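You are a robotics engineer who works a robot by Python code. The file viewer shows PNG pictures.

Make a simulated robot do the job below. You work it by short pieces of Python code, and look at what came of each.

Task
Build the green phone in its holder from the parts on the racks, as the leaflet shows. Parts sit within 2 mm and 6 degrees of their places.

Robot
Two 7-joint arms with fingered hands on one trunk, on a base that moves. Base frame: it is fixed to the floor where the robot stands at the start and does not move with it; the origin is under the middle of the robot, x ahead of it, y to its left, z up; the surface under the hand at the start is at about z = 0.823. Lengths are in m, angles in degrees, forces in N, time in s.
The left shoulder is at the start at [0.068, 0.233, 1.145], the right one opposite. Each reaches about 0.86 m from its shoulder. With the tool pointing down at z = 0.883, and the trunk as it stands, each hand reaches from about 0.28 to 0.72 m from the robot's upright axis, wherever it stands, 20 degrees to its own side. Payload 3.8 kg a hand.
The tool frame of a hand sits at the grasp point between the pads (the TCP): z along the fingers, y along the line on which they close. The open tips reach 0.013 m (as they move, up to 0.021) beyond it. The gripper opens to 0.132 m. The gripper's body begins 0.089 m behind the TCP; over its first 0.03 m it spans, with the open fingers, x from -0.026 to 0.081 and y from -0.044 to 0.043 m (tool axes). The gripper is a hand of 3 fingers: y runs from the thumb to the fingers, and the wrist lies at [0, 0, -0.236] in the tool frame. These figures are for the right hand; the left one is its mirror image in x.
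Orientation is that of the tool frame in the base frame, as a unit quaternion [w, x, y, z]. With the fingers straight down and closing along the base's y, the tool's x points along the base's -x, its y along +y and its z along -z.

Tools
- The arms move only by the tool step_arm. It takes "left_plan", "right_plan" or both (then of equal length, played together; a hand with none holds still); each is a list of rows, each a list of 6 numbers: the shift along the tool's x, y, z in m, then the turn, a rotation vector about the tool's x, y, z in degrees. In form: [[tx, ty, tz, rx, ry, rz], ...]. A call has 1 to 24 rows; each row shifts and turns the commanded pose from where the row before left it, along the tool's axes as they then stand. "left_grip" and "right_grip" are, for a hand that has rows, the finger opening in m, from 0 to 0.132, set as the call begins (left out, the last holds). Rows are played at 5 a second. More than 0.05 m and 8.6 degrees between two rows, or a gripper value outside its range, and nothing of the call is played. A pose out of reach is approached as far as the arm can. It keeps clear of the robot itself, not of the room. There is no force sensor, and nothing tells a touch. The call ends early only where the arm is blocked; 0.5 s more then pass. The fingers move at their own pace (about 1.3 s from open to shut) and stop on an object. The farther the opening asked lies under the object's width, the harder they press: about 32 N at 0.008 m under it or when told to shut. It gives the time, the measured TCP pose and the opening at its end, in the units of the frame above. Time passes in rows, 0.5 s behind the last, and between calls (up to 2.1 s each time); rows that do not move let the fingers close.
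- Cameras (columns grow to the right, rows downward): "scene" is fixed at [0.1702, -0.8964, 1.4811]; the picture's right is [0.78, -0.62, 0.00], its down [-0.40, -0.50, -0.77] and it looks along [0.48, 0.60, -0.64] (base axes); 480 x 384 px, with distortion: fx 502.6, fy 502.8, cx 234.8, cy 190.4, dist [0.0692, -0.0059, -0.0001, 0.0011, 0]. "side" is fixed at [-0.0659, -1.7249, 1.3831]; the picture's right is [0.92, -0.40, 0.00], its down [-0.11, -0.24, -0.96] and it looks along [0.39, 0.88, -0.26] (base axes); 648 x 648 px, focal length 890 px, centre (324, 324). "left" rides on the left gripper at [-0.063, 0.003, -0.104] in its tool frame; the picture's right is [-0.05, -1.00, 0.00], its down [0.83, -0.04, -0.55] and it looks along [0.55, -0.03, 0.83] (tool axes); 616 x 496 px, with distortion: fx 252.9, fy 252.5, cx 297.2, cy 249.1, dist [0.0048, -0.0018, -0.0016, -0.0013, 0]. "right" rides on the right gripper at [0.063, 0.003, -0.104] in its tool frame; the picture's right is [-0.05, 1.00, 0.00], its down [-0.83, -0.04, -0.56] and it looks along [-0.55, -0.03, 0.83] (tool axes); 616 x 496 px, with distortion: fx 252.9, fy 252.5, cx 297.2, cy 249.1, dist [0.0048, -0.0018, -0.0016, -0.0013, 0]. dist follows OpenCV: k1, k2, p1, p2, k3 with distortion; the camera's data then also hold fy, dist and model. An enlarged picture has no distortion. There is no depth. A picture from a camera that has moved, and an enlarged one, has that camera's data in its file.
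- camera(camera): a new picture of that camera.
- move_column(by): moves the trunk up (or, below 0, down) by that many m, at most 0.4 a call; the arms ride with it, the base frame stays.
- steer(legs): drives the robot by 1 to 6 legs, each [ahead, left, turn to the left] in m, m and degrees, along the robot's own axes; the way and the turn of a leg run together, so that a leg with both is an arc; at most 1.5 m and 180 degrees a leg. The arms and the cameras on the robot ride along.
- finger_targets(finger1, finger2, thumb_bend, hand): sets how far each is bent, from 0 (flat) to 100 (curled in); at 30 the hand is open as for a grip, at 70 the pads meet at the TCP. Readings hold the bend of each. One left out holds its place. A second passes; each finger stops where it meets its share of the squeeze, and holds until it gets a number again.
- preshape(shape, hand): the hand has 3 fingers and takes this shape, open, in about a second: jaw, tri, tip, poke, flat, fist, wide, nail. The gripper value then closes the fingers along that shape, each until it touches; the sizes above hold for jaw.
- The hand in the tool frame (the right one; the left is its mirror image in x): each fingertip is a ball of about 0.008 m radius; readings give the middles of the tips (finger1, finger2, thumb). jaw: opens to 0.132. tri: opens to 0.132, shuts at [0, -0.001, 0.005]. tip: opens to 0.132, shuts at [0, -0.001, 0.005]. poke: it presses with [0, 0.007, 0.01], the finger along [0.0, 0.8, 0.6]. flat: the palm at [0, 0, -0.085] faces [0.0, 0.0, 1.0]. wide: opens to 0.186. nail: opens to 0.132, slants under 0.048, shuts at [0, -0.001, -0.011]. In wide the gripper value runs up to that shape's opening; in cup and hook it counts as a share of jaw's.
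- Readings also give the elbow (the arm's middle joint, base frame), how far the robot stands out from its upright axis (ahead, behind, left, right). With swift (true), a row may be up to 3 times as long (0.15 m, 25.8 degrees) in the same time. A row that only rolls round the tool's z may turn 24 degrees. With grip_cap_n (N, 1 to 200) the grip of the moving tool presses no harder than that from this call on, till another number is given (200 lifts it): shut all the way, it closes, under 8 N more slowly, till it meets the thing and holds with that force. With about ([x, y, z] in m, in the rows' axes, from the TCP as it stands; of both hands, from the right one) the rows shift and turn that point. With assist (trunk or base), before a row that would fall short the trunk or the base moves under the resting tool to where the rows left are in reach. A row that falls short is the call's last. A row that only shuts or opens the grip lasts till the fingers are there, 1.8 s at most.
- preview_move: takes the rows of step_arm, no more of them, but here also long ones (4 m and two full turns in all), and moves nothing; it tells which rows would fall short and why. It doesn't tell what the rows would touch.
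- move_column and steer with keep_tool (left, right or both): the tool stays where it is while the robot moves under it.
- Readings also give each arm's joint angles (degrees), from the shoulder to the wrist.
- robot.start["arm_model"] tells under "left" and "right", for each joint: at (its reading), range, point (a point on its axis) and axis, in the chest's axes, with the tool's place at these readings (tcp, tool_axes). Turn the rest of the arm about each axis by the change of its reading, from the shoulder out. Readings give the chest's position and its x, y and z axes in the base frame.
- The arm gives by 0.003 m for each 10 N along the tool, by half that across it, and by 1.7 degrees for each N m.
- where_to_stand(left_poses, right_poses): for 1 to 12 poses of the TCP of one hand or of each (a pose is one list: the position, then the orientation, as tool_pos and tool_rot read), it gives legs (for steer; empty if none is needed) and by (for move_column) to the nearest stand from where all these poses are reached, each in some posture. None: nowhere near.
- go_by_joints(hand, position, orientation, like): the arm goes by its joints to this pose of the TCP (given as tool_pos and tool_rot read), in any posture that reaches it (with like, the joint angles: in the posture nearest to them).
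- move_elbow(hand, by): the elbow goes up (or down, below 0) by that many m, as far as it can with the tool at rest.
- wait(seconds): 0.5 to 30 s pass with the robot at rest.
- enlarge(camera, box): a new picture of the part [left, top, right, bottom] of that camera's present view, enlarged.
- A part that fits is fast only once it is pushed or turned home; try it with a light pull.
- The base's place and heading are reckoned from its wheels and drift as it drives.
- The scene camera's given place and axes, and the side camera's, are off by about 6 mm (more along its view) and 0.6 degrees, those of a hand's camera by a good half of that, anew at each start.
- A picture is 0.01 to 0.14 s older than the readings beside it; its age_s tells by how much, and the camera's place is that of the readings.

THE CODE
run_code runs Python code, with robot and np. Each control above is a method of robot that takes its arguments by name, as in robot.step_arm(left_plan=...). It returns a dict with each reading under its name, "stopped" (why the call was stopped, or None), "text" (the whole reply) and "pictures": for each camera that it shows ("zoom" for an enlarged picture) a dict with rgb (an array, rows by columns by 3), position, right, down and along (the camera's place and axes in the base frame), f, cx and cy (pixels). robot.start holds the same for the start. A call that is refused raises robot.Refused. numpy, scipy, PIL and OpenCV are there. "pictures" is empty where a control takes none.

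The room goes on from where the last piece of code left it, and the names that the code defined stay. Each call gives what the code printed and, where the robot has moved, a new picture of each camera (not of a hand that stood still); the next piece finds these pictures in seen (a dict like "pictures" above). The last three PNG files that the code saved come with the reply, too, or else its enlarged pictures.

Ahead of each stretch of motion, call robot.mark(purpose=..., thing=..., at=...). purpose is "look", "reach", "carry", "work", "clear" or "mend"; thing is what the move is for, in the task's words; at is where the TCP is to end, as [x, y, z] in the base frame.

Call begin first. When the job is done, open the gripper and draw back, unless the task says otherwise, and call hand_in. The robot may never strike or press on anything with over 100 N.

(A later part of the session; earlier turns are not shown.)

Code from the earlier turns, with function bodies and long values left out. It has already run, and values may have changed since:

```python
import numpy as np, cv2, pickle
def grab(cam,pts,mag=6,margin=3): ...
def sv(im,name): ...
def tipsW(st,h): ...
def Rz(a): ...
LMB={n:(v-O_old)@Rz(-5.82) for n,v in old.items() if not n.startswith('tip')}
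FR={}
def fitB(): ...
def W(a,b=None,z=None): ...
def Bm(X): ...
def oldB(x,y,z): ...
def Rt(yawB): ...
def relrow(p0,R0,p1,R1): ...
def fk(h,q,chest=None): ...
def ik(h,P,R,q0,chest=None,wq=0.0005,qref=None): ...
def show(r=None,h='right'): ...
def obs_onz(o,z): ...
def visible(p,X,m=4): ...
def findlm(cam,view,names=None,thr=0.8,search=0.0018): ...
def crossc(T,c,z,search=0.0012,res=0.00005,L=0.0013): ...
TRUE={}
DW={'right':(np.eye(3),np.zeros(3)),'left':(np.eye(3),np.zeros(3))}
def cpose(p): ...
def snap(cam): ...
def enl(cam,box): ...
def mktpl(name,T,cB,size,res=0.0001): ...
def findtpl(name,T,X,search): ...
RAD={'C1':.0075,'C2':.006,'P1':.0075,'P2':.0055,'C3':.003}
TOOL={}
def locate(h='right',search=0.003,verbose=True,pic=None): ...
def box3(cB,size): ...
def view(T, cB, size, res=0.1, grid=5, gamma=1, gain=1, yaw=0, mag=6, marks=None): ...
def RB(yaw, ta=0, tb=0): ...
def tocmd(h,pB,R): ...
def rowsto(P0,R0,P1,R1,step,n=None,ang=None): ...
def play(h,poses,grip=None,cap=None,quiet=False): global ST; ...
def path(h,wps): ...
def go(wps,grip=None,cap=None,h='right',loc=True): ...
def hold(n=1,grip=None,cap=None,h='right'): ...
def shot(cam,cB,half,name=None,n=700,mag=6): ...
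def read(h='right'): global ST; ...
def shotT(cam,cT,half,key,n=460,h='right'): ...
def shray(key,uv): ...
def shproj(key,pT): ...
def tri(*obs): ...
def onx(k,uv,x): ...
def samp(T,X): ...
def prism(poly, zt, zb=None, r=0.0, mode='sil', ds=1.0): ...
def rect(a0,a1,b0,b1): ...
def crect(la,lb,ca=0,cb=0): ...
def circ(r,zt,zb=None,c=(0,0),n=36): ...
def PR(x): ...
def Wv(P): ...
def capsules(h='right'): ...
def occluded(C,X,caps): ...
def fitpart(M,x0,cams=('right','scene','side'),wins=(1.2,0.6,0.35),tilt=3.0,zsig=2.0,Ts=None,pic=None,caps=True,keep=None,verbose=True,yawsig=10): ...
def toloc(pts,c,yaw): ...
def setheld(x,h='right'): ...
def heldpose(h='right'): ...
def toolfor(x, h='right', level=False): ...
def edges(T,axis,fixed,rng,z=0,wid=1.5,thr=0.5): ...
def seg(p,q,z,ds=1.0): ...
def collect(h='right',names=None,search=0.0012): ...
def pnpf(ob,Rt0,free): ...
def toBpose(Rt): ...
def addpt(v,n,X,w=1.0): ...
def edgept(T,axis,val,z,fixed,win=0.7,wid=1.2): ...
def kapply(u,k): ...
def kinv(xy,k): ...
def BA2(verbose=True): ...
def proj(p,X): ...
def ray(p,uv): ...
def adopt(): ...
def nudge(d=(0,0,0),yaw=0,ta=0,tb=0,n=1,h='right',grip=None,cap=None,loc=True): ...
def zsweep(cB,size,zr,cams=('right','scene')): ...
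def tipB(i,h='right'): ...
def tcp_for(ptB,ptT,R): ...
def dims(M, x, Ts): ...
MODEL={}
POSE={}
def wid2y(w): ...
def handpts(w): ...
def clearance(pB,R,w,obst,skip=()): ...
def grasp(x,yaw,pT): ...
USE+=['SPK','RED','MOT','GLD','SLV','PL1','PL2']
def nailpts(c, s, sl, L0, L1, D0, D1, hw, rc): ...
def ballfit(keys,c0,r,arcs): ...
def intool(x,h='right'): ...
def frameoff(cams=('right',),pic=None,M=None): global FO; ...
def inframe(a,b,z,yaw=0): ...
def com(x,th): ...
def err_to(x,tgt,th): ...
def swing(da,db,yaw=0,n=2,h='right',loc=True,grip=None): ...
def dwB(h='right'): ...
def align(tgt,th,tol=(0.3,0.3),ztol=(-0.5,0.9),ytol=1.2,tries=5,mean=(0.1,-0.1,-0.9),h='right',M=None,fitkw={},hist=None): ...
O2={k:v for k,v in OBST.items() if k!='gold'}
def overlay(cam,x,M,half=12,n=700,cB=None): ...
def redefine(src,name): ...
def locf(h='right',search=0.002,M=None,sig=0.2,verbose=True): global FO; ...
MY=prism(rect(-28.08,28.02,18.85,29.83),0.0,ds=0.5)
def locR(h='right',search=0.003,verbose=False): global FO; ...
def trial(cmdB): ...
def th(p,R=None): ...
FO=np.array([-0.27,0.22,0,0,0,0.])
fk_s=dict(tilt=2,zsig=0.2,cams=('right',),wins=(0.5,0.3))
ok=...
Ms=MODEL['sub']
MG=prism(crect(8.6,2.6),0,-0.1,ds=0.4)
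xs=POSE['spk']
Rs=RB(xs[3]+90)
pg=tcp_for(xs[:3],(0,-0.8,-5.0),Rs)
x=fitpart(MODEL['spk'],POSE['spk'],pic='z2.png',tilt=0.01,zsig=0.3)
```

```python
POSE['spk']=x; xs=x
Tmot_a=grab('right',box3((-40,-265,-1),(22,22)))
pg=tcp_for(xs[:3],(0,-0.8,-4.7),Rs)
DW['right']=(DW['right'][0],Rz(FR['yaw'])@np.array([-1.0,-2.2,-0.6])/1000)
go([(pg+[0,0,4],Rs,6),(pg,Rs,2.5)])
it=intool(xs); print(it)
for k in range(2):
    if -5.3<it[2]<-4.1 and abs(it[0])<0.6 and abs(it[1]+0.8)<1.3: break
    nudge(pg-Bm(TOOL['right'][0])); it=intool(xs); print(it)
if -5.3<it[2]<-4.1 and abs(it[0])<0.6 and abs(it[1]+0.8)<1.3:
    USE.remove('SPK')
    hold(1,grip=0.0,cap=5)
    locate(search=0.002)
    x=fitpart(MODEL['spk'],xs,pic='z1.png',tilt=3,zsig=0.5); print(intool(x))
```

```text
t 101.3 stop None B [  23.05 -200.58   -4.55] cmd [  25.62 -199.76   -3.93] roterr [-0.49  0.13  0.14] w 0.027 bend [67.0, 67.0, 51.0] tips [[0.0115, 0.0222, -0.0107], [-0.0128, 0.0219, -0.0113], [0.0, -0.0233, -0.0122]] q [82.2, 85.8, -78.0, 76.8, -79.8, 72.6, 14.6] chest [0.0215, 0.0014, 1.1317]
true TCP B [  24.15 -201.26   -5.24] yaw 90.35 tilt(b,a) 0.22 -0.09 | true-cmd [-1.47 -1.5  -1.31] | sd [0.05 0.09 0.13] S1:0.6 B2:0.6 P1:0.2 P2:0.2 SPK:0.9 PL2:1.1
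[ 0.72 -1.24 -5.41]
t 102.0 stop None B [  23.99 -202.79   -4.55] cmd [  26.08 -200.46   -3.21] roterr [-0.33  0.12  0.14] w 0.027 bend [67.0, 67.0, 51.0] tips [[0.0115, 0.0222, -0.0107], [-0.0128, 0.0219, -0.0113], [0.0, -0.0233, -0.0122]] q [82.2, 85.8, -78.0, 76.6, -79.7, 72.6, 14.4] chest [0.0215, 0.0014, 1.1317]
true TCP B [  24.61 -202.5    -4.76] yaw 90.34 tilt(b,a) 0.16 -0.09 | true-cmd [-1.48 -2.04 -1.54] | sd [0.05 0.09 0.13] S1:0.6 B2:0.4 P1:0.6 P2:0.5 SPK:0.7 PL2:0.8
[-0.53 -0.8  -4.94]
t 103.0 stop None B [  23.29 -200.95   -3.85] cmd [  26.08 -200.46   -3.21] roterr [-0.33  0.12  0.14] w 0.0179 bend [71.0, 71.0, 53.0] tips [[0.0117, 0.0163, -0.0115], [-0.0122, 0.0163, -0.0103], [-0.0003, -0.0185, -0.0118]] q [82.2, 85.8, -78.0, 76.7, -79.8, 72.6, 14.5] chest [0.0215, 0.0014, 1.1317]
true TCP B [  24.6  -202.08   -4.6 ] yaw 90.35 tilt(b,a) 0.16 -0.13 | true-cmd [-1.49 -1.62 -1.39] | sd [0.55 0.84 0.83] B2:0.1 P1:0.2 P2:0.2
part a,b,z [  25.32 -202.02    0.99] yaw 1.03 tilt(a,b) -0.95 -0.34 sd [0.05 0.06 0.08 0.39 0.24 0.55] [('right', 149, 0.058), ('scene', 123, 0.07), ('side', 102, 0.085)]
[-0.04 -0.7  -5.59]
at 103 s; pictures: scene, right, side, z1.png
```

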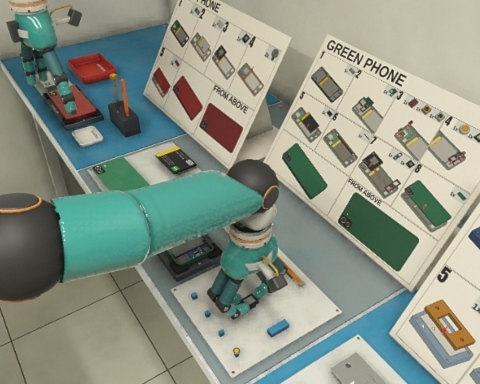

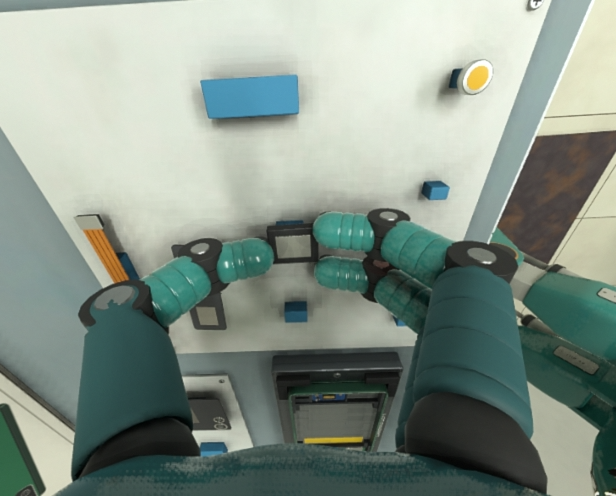

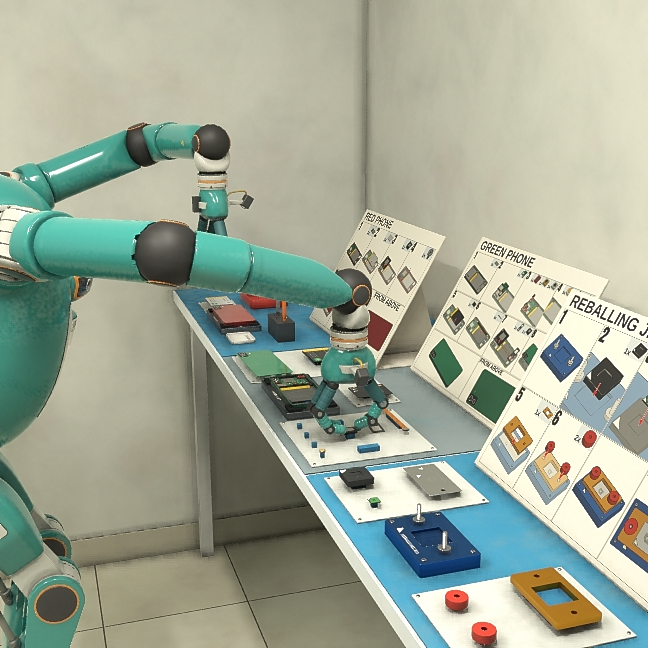

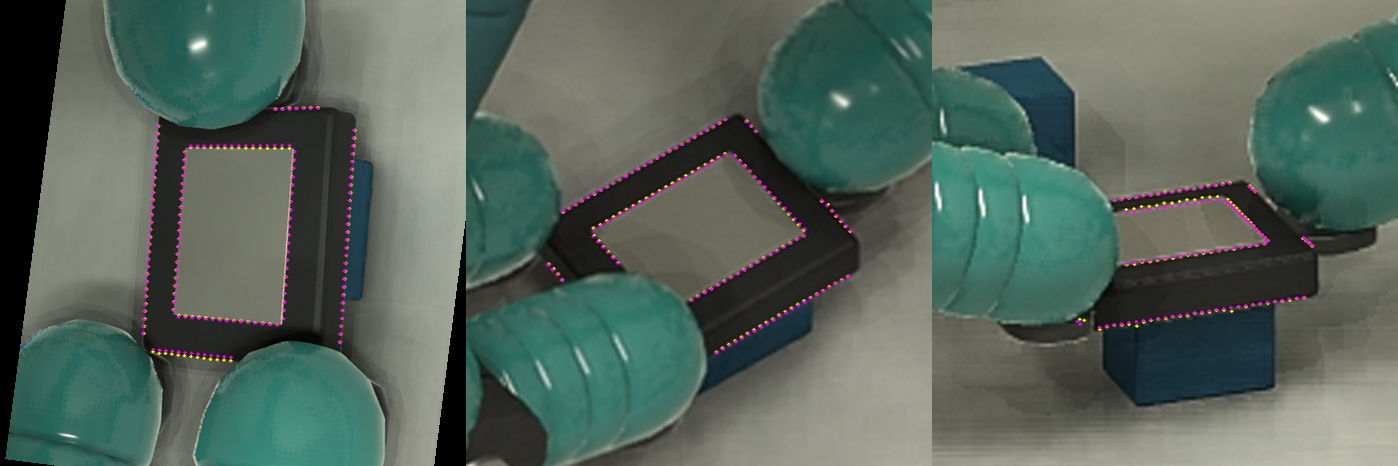

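```python
setheld(x)
tg=inframe(-20.37,-66.16,9.9,0); pB,R1=toolfor(np.r_[tg,0,0]); print(pB)
robot.mark(purpose='carry',thing='black speaker',at=[float(v) for v in W(pB)])
p0=Bm(TOOL['right'][0]); y0=90.2
DW['right']=(np.eye(3),Rz(FR['yaw'])@np.array([-1.2,-1.2,-1.3])/1000)
go([(p0+[0,0,3],y0,3),(p0+[0,0,10],y0,7),(p0+[-2,6,20],y0,14),((8,-150,22),y0,26),((-15,-90,22),R1,33),((pB[0]+0.8,pB[1]-3,17),R1,22),((pB[0],pB[1]-0.5,10.5),R1,7)],loc=False)
locate(search=0.004)
x=fitpart(MODEL['spk'],heldpose(),tilt=4,zsig=0.7,wins=(0.9,0.5,0.3),pic='z1.png'); print(intool(x))
```

```text
in hand [-0.04 -0.7  -5.59]
[-21.34453059 -65.97488488   4.30867029]
t 105.5 stop None B [-21.9  -64.38  10.65] cmd [-20.14 -65.27  11.8 ] roterr [-0.17 -0.15 -0.11] w 0.0167 bend [71.0, 71.0, 53.0] tips [[0.0117, 0.0163, -0.0115], [-0.0122, 0.0163, -0.0103], [-0.0003, -0.0185, -0.0118]] q [86.0, 84.3, -77.5, 101.8, -86.7, 73.9, 43.6] chest [0.0188, -0.0008, 1.1364]
true TCP B [-21.37 -64.45  10.34] yaw 89.50 tilt(b,a) 0.11 0.01 | true-cmd [-1.22  0.83 -1.46] | sd [0.04 0.04 0.08] S1:0.8 B1:1.1 B2:0.8 L2:1.1 H1:0.6 T1:0.4 T2:0.8 SH2:0.9
part a,b,z [-20.69 -64.6   15.79] yaw -0.60 tilt(a,b) -1.46 -1.24 sd [0.04 0.05 0.08 0.33 0.25 0.51] [('right', 148, 0.047), ('scene', 118, 0.084), ('side', 107, 0.136)]
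[ 0.15 -0.67 -5.45]
at 106 s; pictures: scene, right, side, z1.png
```

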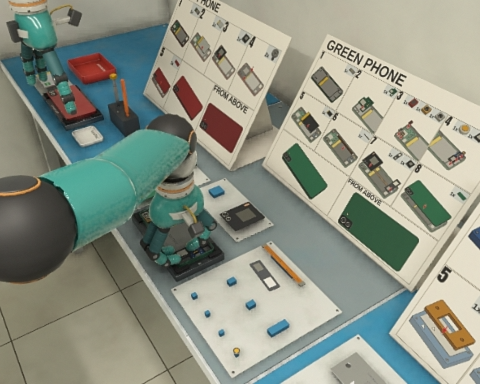

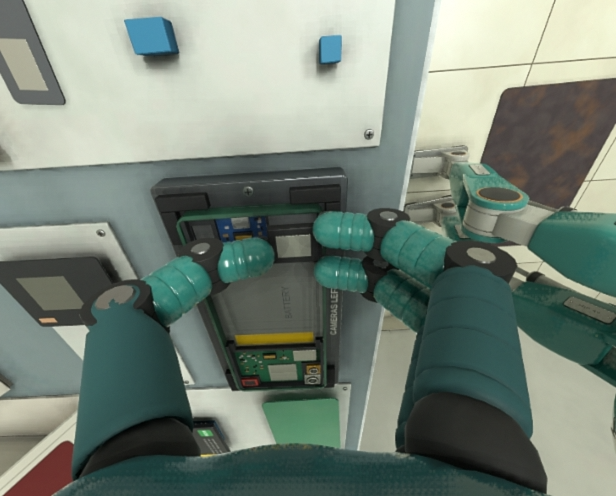

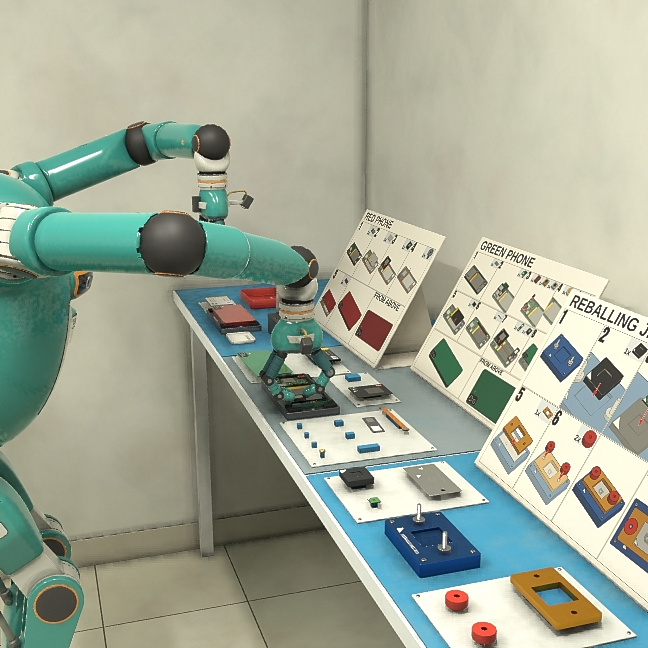

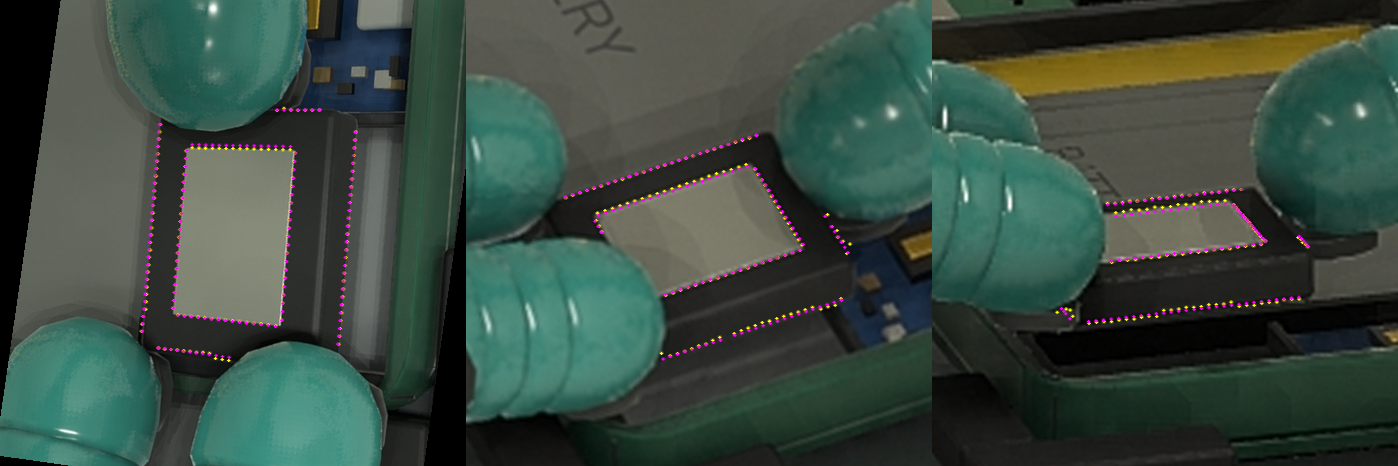

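```python
setheld(x)
xf=fitpart(MY,np.r_[FO[:2],0,FO[3],0,0],cams=('right',),tilt=0.003,zsig=0.01,wins=(0.7,0.4,0.25))
Tn=grab('right',box3((-10,-62,3),(70,50)))
print('a@b-73 z2.6',edges(Tn,0,-73.5,(-11,-4),2.6,wid=0.4))
print('a@b-73 z2.6',edges(Tn,0,-73.2,(15,24),2.6,wid=0.6))
print('b@a-15 z7.3',edges(Tn,1,-15,(-84,-72),7.3))
print('a@b-30 z7.3',edges(Tn,0,-32,(-40,-30),7.3))
fk_p=dict(tilt=1,zsig=0.1,cams=('right',),wins=(0.5,0.3))
tg=inframe(-20.37,-66.16,10.0,0)
ok=align(tg,4.4,tol=(0.36,0.36),ztol=(-0.6,0.7),ytol=1.0,tries=3,hist=[np.array([-0.9,0.3,-1.2]),dwB()],M=MODEL['spk'],fitkw=fk_p)
print(ok, Bm(TOOL['right'][0]))
x=fitpart(MODEL['spk'],heldpose(),tilt=4,zsig=0.5,wins=(0.5,0.3),pic='z1.png'); print(intool(x))
```

```text
in hand [ 0.15 -0.67 -5.45]
part a,b,z [-0.22  0.18  0.  ] yaw 0.15 tilt(a,b) 0.00 -0.00 sd [0.06 0.03 0.01 0.09 0.   0.  ] [('right', 256, 0.041)]
a@b-73 z2.6 slope 0.17: -10.19(1.9) -9.92(2.5) -8.99(1.2) -8.69(6.6) -8.18(2.7) -7.40(1.1) -7.04(7.6) -6.23(1.2) -5.54(1.1) -4.85(8.7)
a@b-73 z2.6 slope 0.41: 17.07(1.2) 17.88(12.4) 18.24(3.0) 18.75(6.3) 20.88(2.5)
b@a-15 z7.3 slope 0.48: -83.16(2.2) -82.56(9.0) -82.32(7.4) -79.77(1.5) -79.35(1.0) -77.82(3.0) -77.37(1.9) -77.10(3.4) -76.05(3.9) -75.54(2.1) -73.98(2.3) -73.47(3.6) -72.12(8.1)
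a@b-30 z7.3 slope -0.08: 
  part [-20.69, -64.6, 15.79, -0.6, -1.46, -1.24] err [ 0.   -1.28 -5.79] 0.6
  step [-0.16 -1.02 -5.92] true-cmd [ 0.13 -0.22 -0.65]
  part [-19.5, -66.66, 10.68, -0.59, -1.46, -1.27] err [-1.18  0.77 -0.68] 0.59
  step [-0.39  0.25 -0.23] true-cmd [-0.46  0.34 -0.41]
  part [-20.47, -65.85, 10.69, -0.55, -1.47, -1.22] err [-0.21 -0.04 -0.69] 0.55
True [-21.15195414 -65.6963712    5.23984349]
part a,b,z [-20.62 -65.89  10.69] yaw 0.41 tilt(a,b) -1.33 0.12 sd [0.05 0.06 0.07 0.39 0.25 0.56] [('right', 149, 0.063), ('scene', 119, 0.103), ('side', 112, 0.098)]
[ 0.19 -0.52 -5.45]
at 108 s; pictures: scene, right, side, z1.png
```

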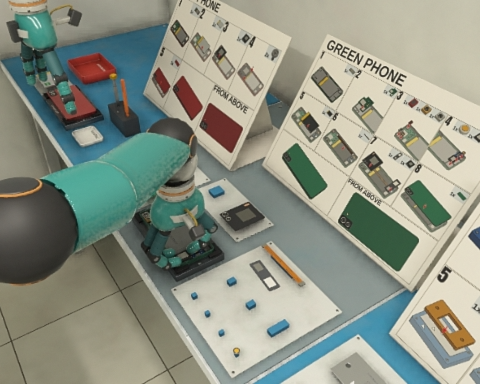

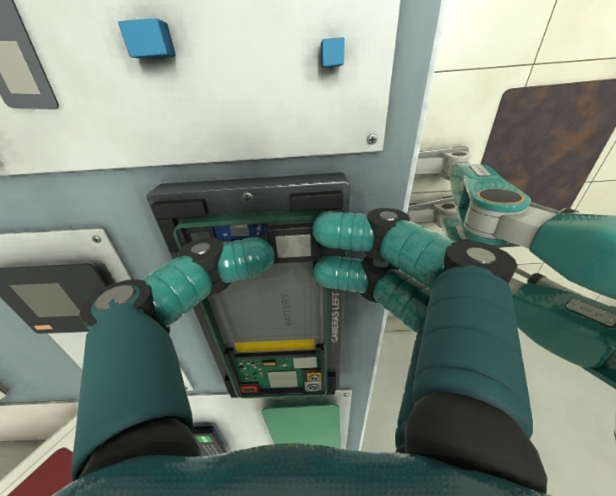

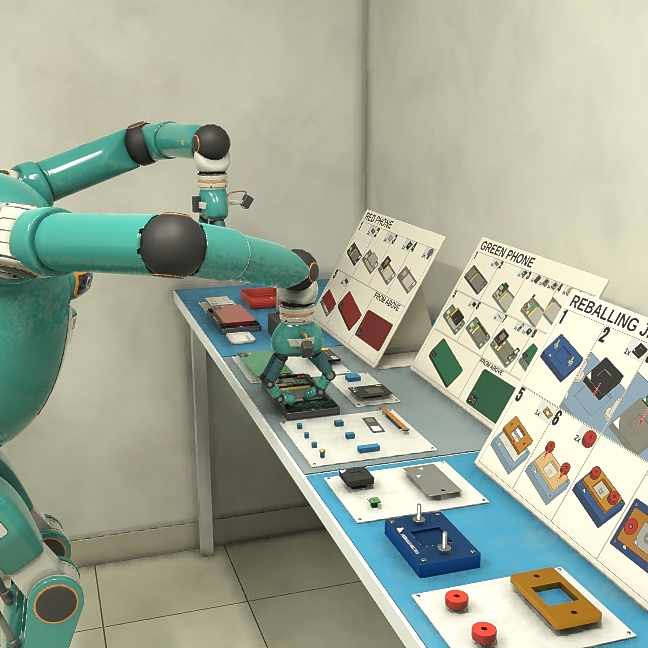

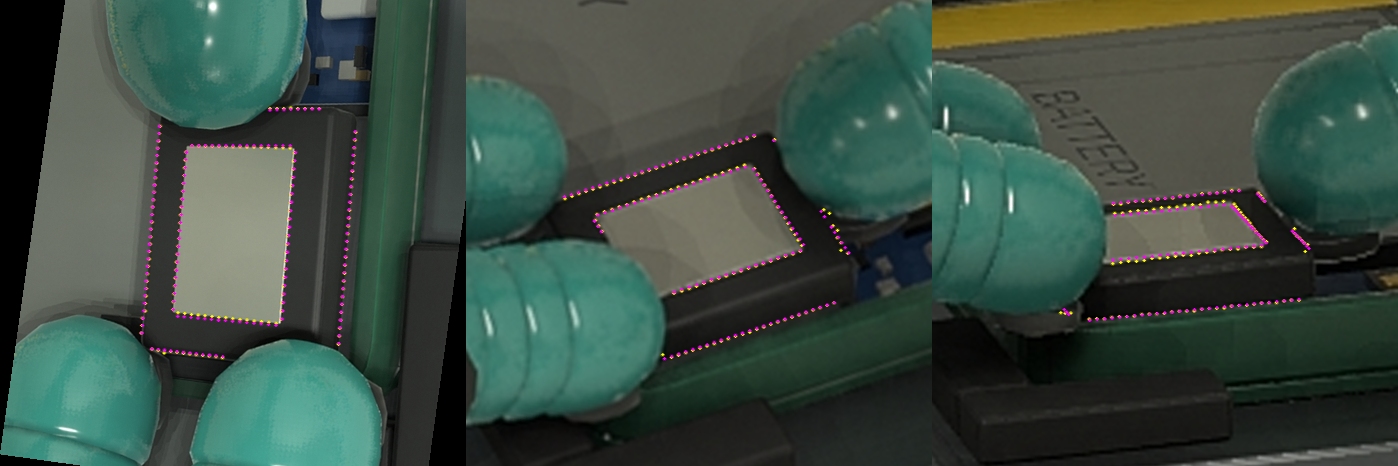

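```python
hold(1,grip=0.026)
locate(search=0.002)
Mk=MODEL['spk'].copy(); Mk[:,3]=Mk[:,2]
x=fitpart(Mk,np.r_[inframe(-20.37,-66.16,4.6,0),0,0],tilt=6,zsig=1.5,wins=(0.9,0.5,0.3),pic='z1.png',keep=lambda c,M:(M[:,1]>-9))
sv(view('right',(-20,-64,4.5),(44,36),res=0.05,gamma=0.7),'z2.png')
```

```text
t 108.5 stop None B [-21.84 -66.99   4.25] cmd [-20.69 -66.04   5.65] roterr [-0.17 -0.15 -0.11] w 0.024 bend [67.0, 67.0, 51.0] tips [[0.0126, 0.0208, -0.011], [-0.0124, 0.0215, -0.011], [-0.0002, -0.0208, -0.0118]] q [85.3, 84.1, -77.7, 101.4, -87.1, 73.2, 43.4] chest [0.0187, -0.0008, 1.1364]
true TCP B [-21.16 -65.91   4.14] yaw 89.50 tilt(b,a) 0.08 0.00 | true-cmd [-0.46  0.13 -1.52] | sd [0.04 0.04 0.08] S1:0.7 B1:0.8 B2:1.1 H1:0.8 T1:0.4 T2:0.8 SH2:1.4
part a,b,z [-20.19 -66.22   4.83] yaw 0.08 tilt(a,b) -1.75 -0.76 sd [0.03 0.06 0.08 0.27 0.28 0.39] [('right', 139, 0.041), ('scene', 126, 0.135), ('side', 130, 0.146)]
at 109 s; pictures: scene, right, side, z1.png, z2.png
```

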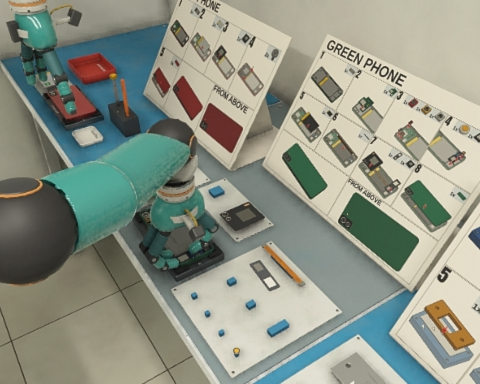

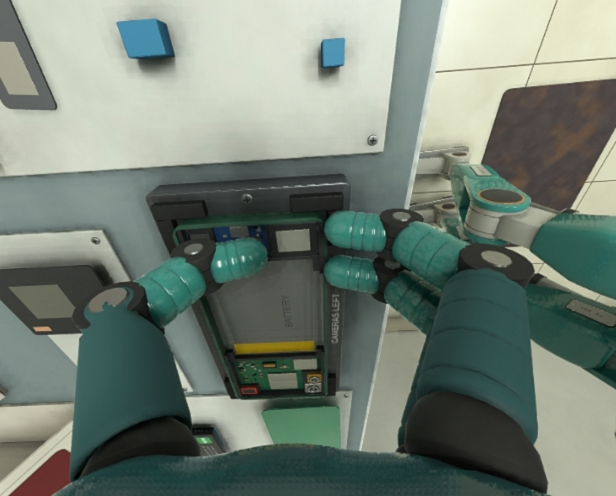

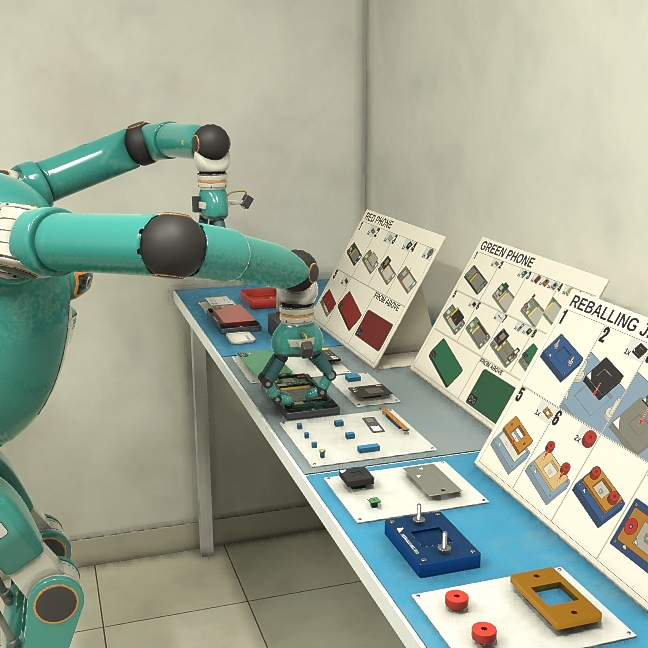

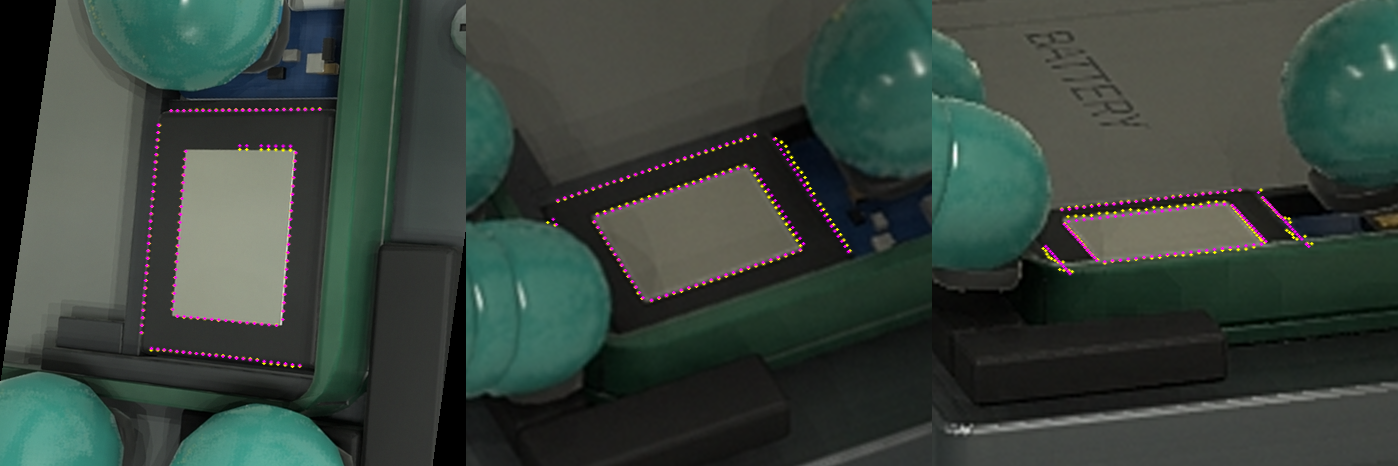

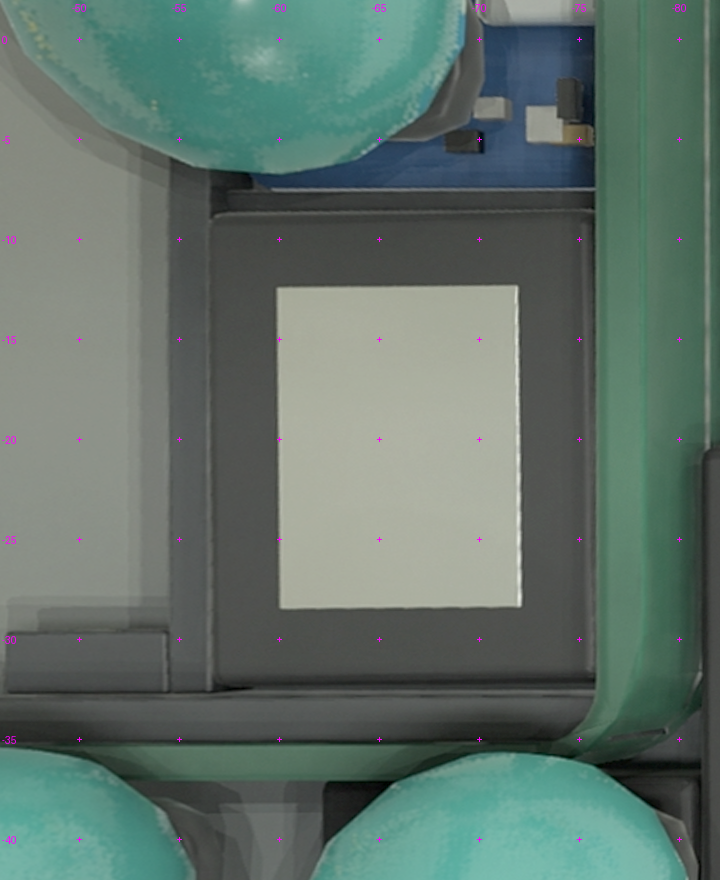

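```python
xm=POSE['mot']; Rm=RB(90); pg=tcp_for(xm[:3],(6.3,-0.3,-4.6),Rm); print(pg,[clearance(pg,Rm,w,O2,skip=('mot','spk')) for w in (14,3)])
sv(np.hstack([view(Tmot_a,(-40.1,-264.8,-1),(18,18),res=0.025),shot('scene',(-40.1,-264.8,-2),10,n=720)]),'z2.png')
robot.mark(purpose='reach',thing='round motor',at=[float(v) for v in W(pg)])
DW['right']=(np.eye(3),Rz(FR['yaw'])@np.array([-0.6,-0.6,-0.8])/1000)
go([((-21,-66.5,13),90,9),((-23,-85,21),90,22)],loc=False)
go([((-39,-240,20),90,42),((pg[0],pg[1]+2,11),Rm,20),((pg[0],pg[1],3.5),Rm,8)],grip=0.012,cap=200,loc=False)
locate(search=0.004)
x=fitpart(MODEL['mot'],POSE['mot'],pic='z1.png',tilt=0.01,zsig=0.3,yawsig=0.1)
```

```text
[ -40.39541468 -258.49747615   -5.6205043 ] [{}, {}]
t 109.4 stop None B [-25.64 -85.58  22.95] cmd [-22.4 -84.4  21.8] roterr [-0.09 -0.08  0.01] w 0.0238 bend [67.0, 67.0, 51.0] tips [[0.0126, 0.0208, -0.011], [-0.0124, 0.0215, -0.011], [-0.0002, -0.0208, -0.0118]] q [86.8, 88.7, -75.7, 102.8, -84.8, 75.3, 40.2] chest [0.0227, 0.0008, 1.1284]
t 110.9 stop None B [ -40.28 -257.9     4.75] cmd [ -39.8 -257.9    4.3] roterr [-0.25 -0.07  0.09] w 0.0113 bend [72.0, 72.0, 56.0] tips [[0.0118, 0.0146, -0.0106], [-0.0123, 0.0129, -0.011], [-0.0001, -0.0152, -0.0122]] q [75.4, 99.6, -75.8, 86.6, -75.9, 68.6, 9.8] chest [0.0226, 0.0009, 1.1284]
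true TCP B [ -40.27 -258.16    4.03] yaw 90.03 tilt(b,a) 0.04 -0.01 | true-cmd [-0.47 -0.26 -0.27] | sd [0.08 0.14 0.43] S1:0.4 S2:0.1 T2:0.3
part a,b,z [ -40.11 -264.77   -1.01] yaw 0.00 tilt(a,b) 0.00 -0.00 sd [0.04 0.07 0.09 0.07 0.01 0.01] [('right', 72, 0.079), ('scene', 48, 0.09), ('side', 70, 0.117)]
at 111 s; pictures: scene, right, side, z2.png, z1.png
```

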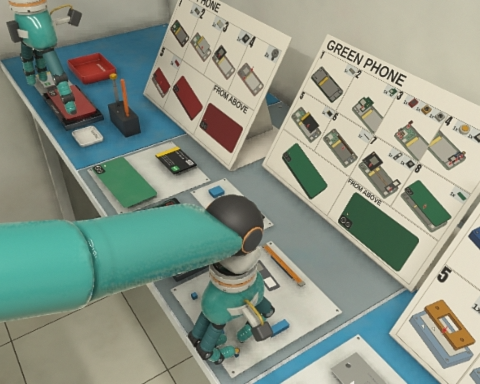

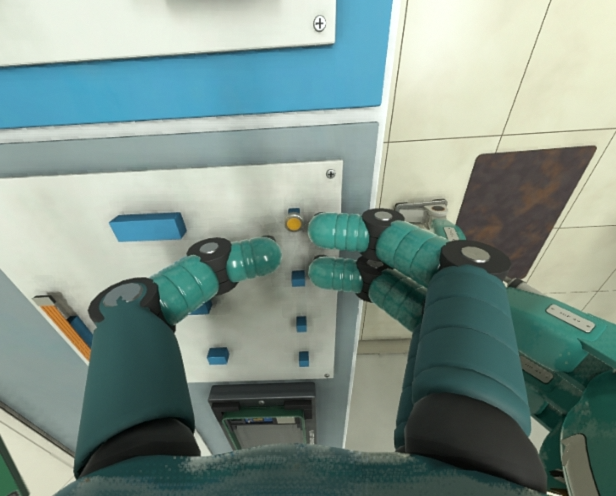

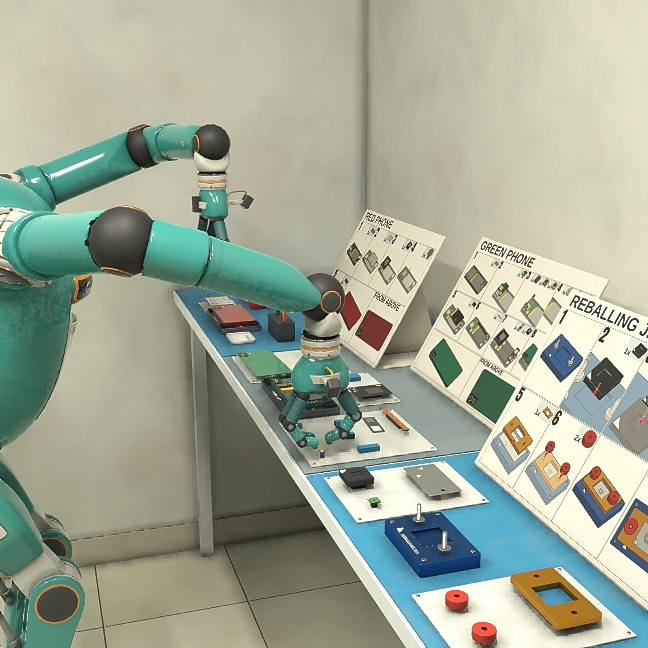

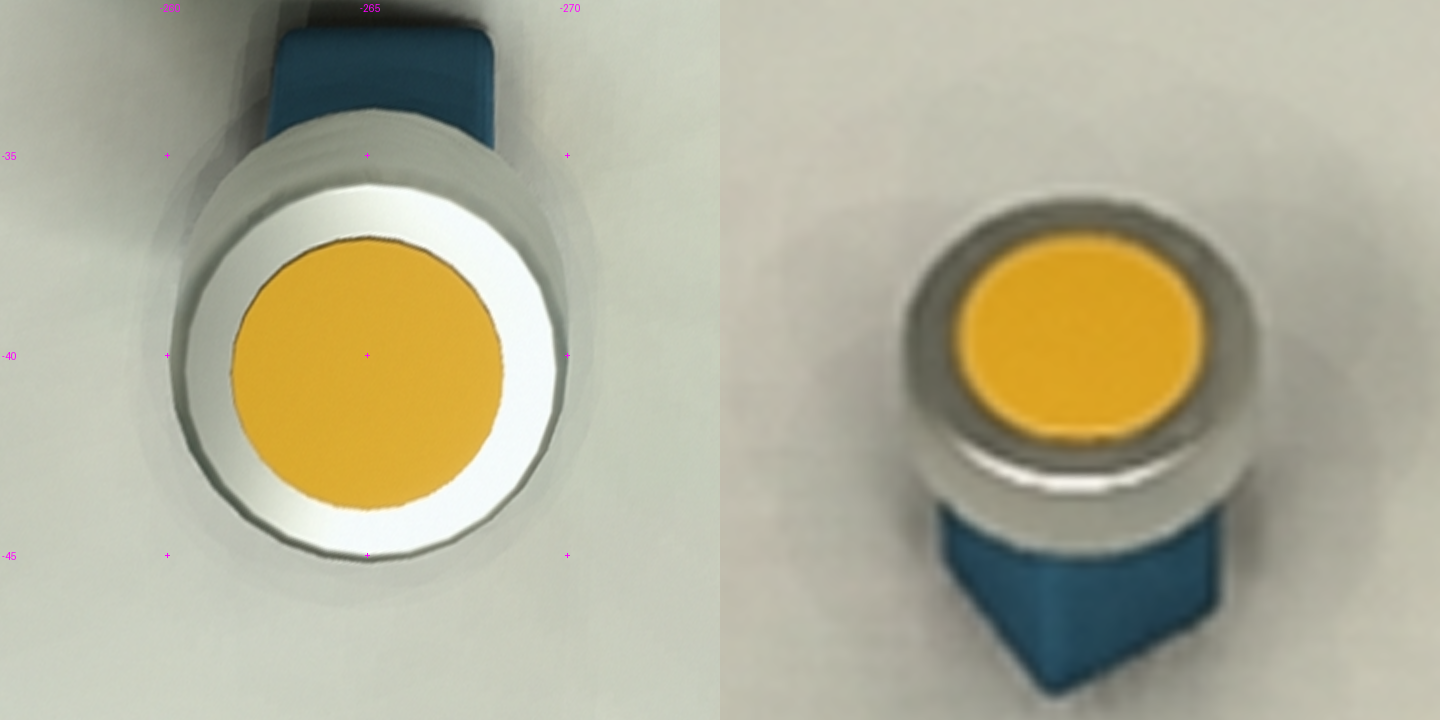

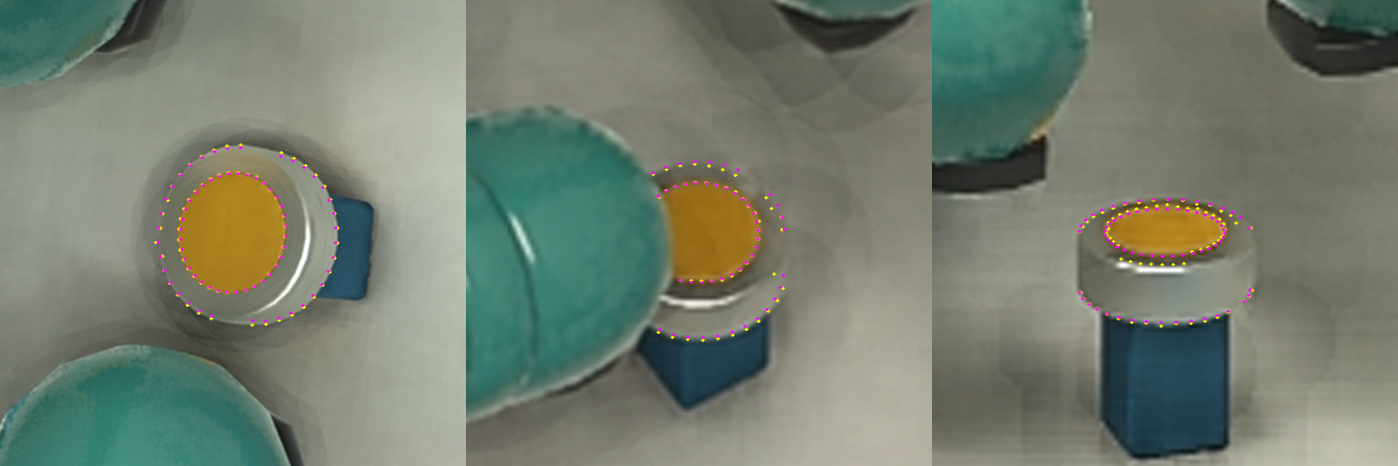

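```python
POSE['mot']=x; xm=x
LMB['MOT2']=np.array([-40.11,-264.77,-0.9])/1000; RAD['MOT2']=0.004; USE.append('MOT2'); USE.remove('MOT')
locate(search=0.002)
pg=tcp_for(xm[:3],(6.2,-0.3,-4.5),Rm)
go([(pg+[0,0,3.5],Rm,6),(pg,Rm,2.0)])
it=intool(xm); print(it)
for k in range(2):
    if -5.0<it[2]<-4.0 and abs(it[0]-6.2)<0.45 and abs(it[1]+0.3)<0.8: break
    nudge(pg-Bm(TOOL['right'][0])); it=intool(xm); print(it)
sv(np.hstack([shot('side',(-40,-264,-2),14),shot('right',(-40,-264,-2),14)]),'z1.png')
```

```text
true TCP B [ -40.25 -258.13    3.89] yaw 90.04 tilt(b,a) 0.13 0.03 | true-cmd [-0.45 -0.24 -0.41] | sd [0.04 0.1  0.22] S1:0.2 S2:0.2 H1:0.9 T2:0.7 MOT2:0.4
t 111.8 stop None B [ -41.48 -258.93   -4.85] cmd [ -39.96 -258.33   -5.11] roterr [-0.38 -0.09  0.05] w 0.0113 bend [72.0, 72.0, 56.0] tips [[0.0118, 0.0146, -0.0106], [-0.0123, 0.0129, -0.011], [-0.0001, -0.0152, -0.0122]] q [74.5, 99.0, -76.2, 86.3, -76.1, 67.3, 9.8] chest [0.0226, 0.0009, 1.1284]
true TCP B [ -40.86 -258.71   -5.91] yaw 90.03 tilt(b,a) 0.04 0.04 | true-cmd [-0.9  -0.38 -0.8 ] | sd [0.04 0.12 0.24] S1:0.1 S2:0.2 MOT2:0.2
[ 6.06 -0.74 -4.9 ]
at 112 s; pictures: scene, right, side, z1.png
```

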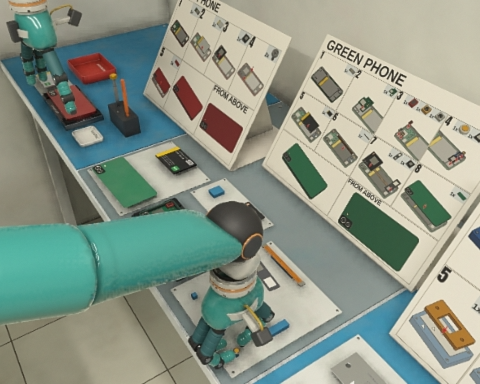

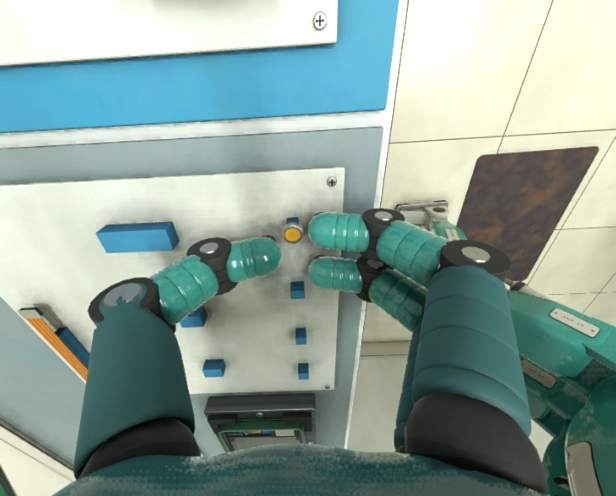

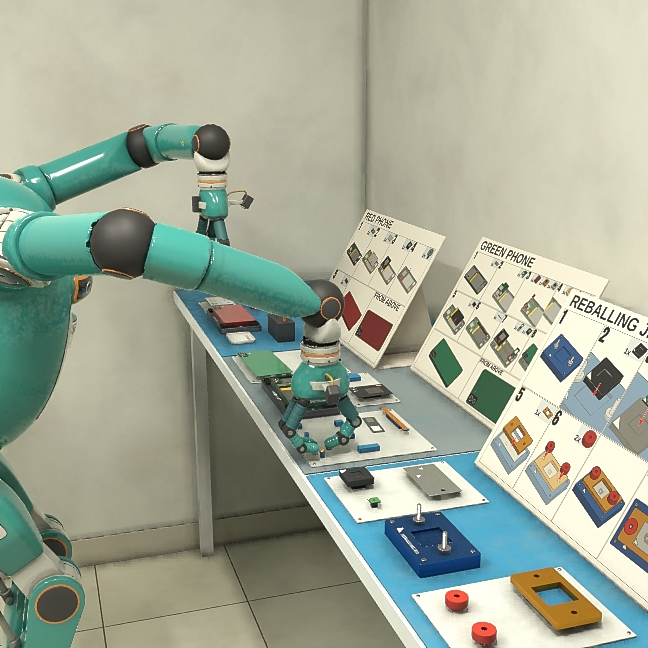

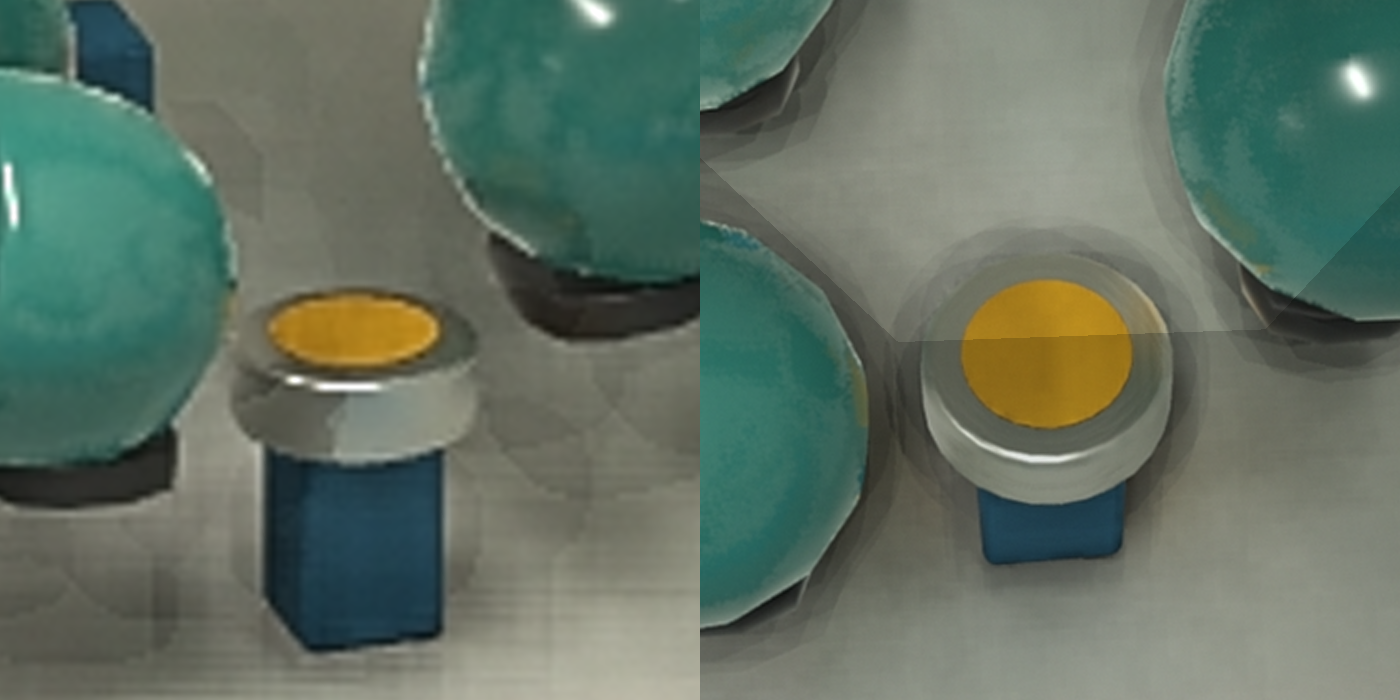

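```python
USE.remove('MOT2'); keepDW=DW['right']; keepT=(TRUE['right'],TOOL['right'])
hold(1,grip=0.0,cap=4)
locate(search=0.002)
x=fitpart(MODEL['mot'],xm,pic='z1.png',tilt=5,zsig=0.7,yawsig=0.1); print(intool(x))
sv(np.hstack([shot('side',(-40,-264,-2),14),shot('right',(-40,-264,-2),14)]),'z2.png')
```

```text
t 112.9 stop None B [ -41.38 -258.92   -4.75] cmd [ -39.96 -258.33   -5.11] roterr [-0.38 -0.09  0.05] w 0.0022 bend [73.0, 75.0, 87.0] tips [[0.0118, 0.01, -0.0098], [-0.0127, 0.0056, -0.0126], [0.0006, -0.0095, -0.0123]] q [74.5, 99.0, -76.2, 86.3, -76.2, 67.3, 9.8] chest [0.0226, 0.0009, 1.1284]
true TCP B [ -40.8  -258.74   -5.85] yaw 90.02 tilt(b,a) 0.04 0.05 | true-cmd [-0.84 -0.41 -0.74] | sd [0.08 0.25 0.68] S1:0.0 S2:0.0
part a,b,z [-4.1030e+01 -2.6583e+02  1.3000e-01] yaw -0.00 tilt(a,b) 14.19 15.94 sd [0.11 0.19 0.21 0.07 2.38 3.9 ] [('right', 41, 0.113), ('scene', 35, 0.142), ('side', 36, 0.108)]
[ 7.08  0.23 -5.98]
at 113 s; pictures: scene, right, side, z1.png, z2.png
```

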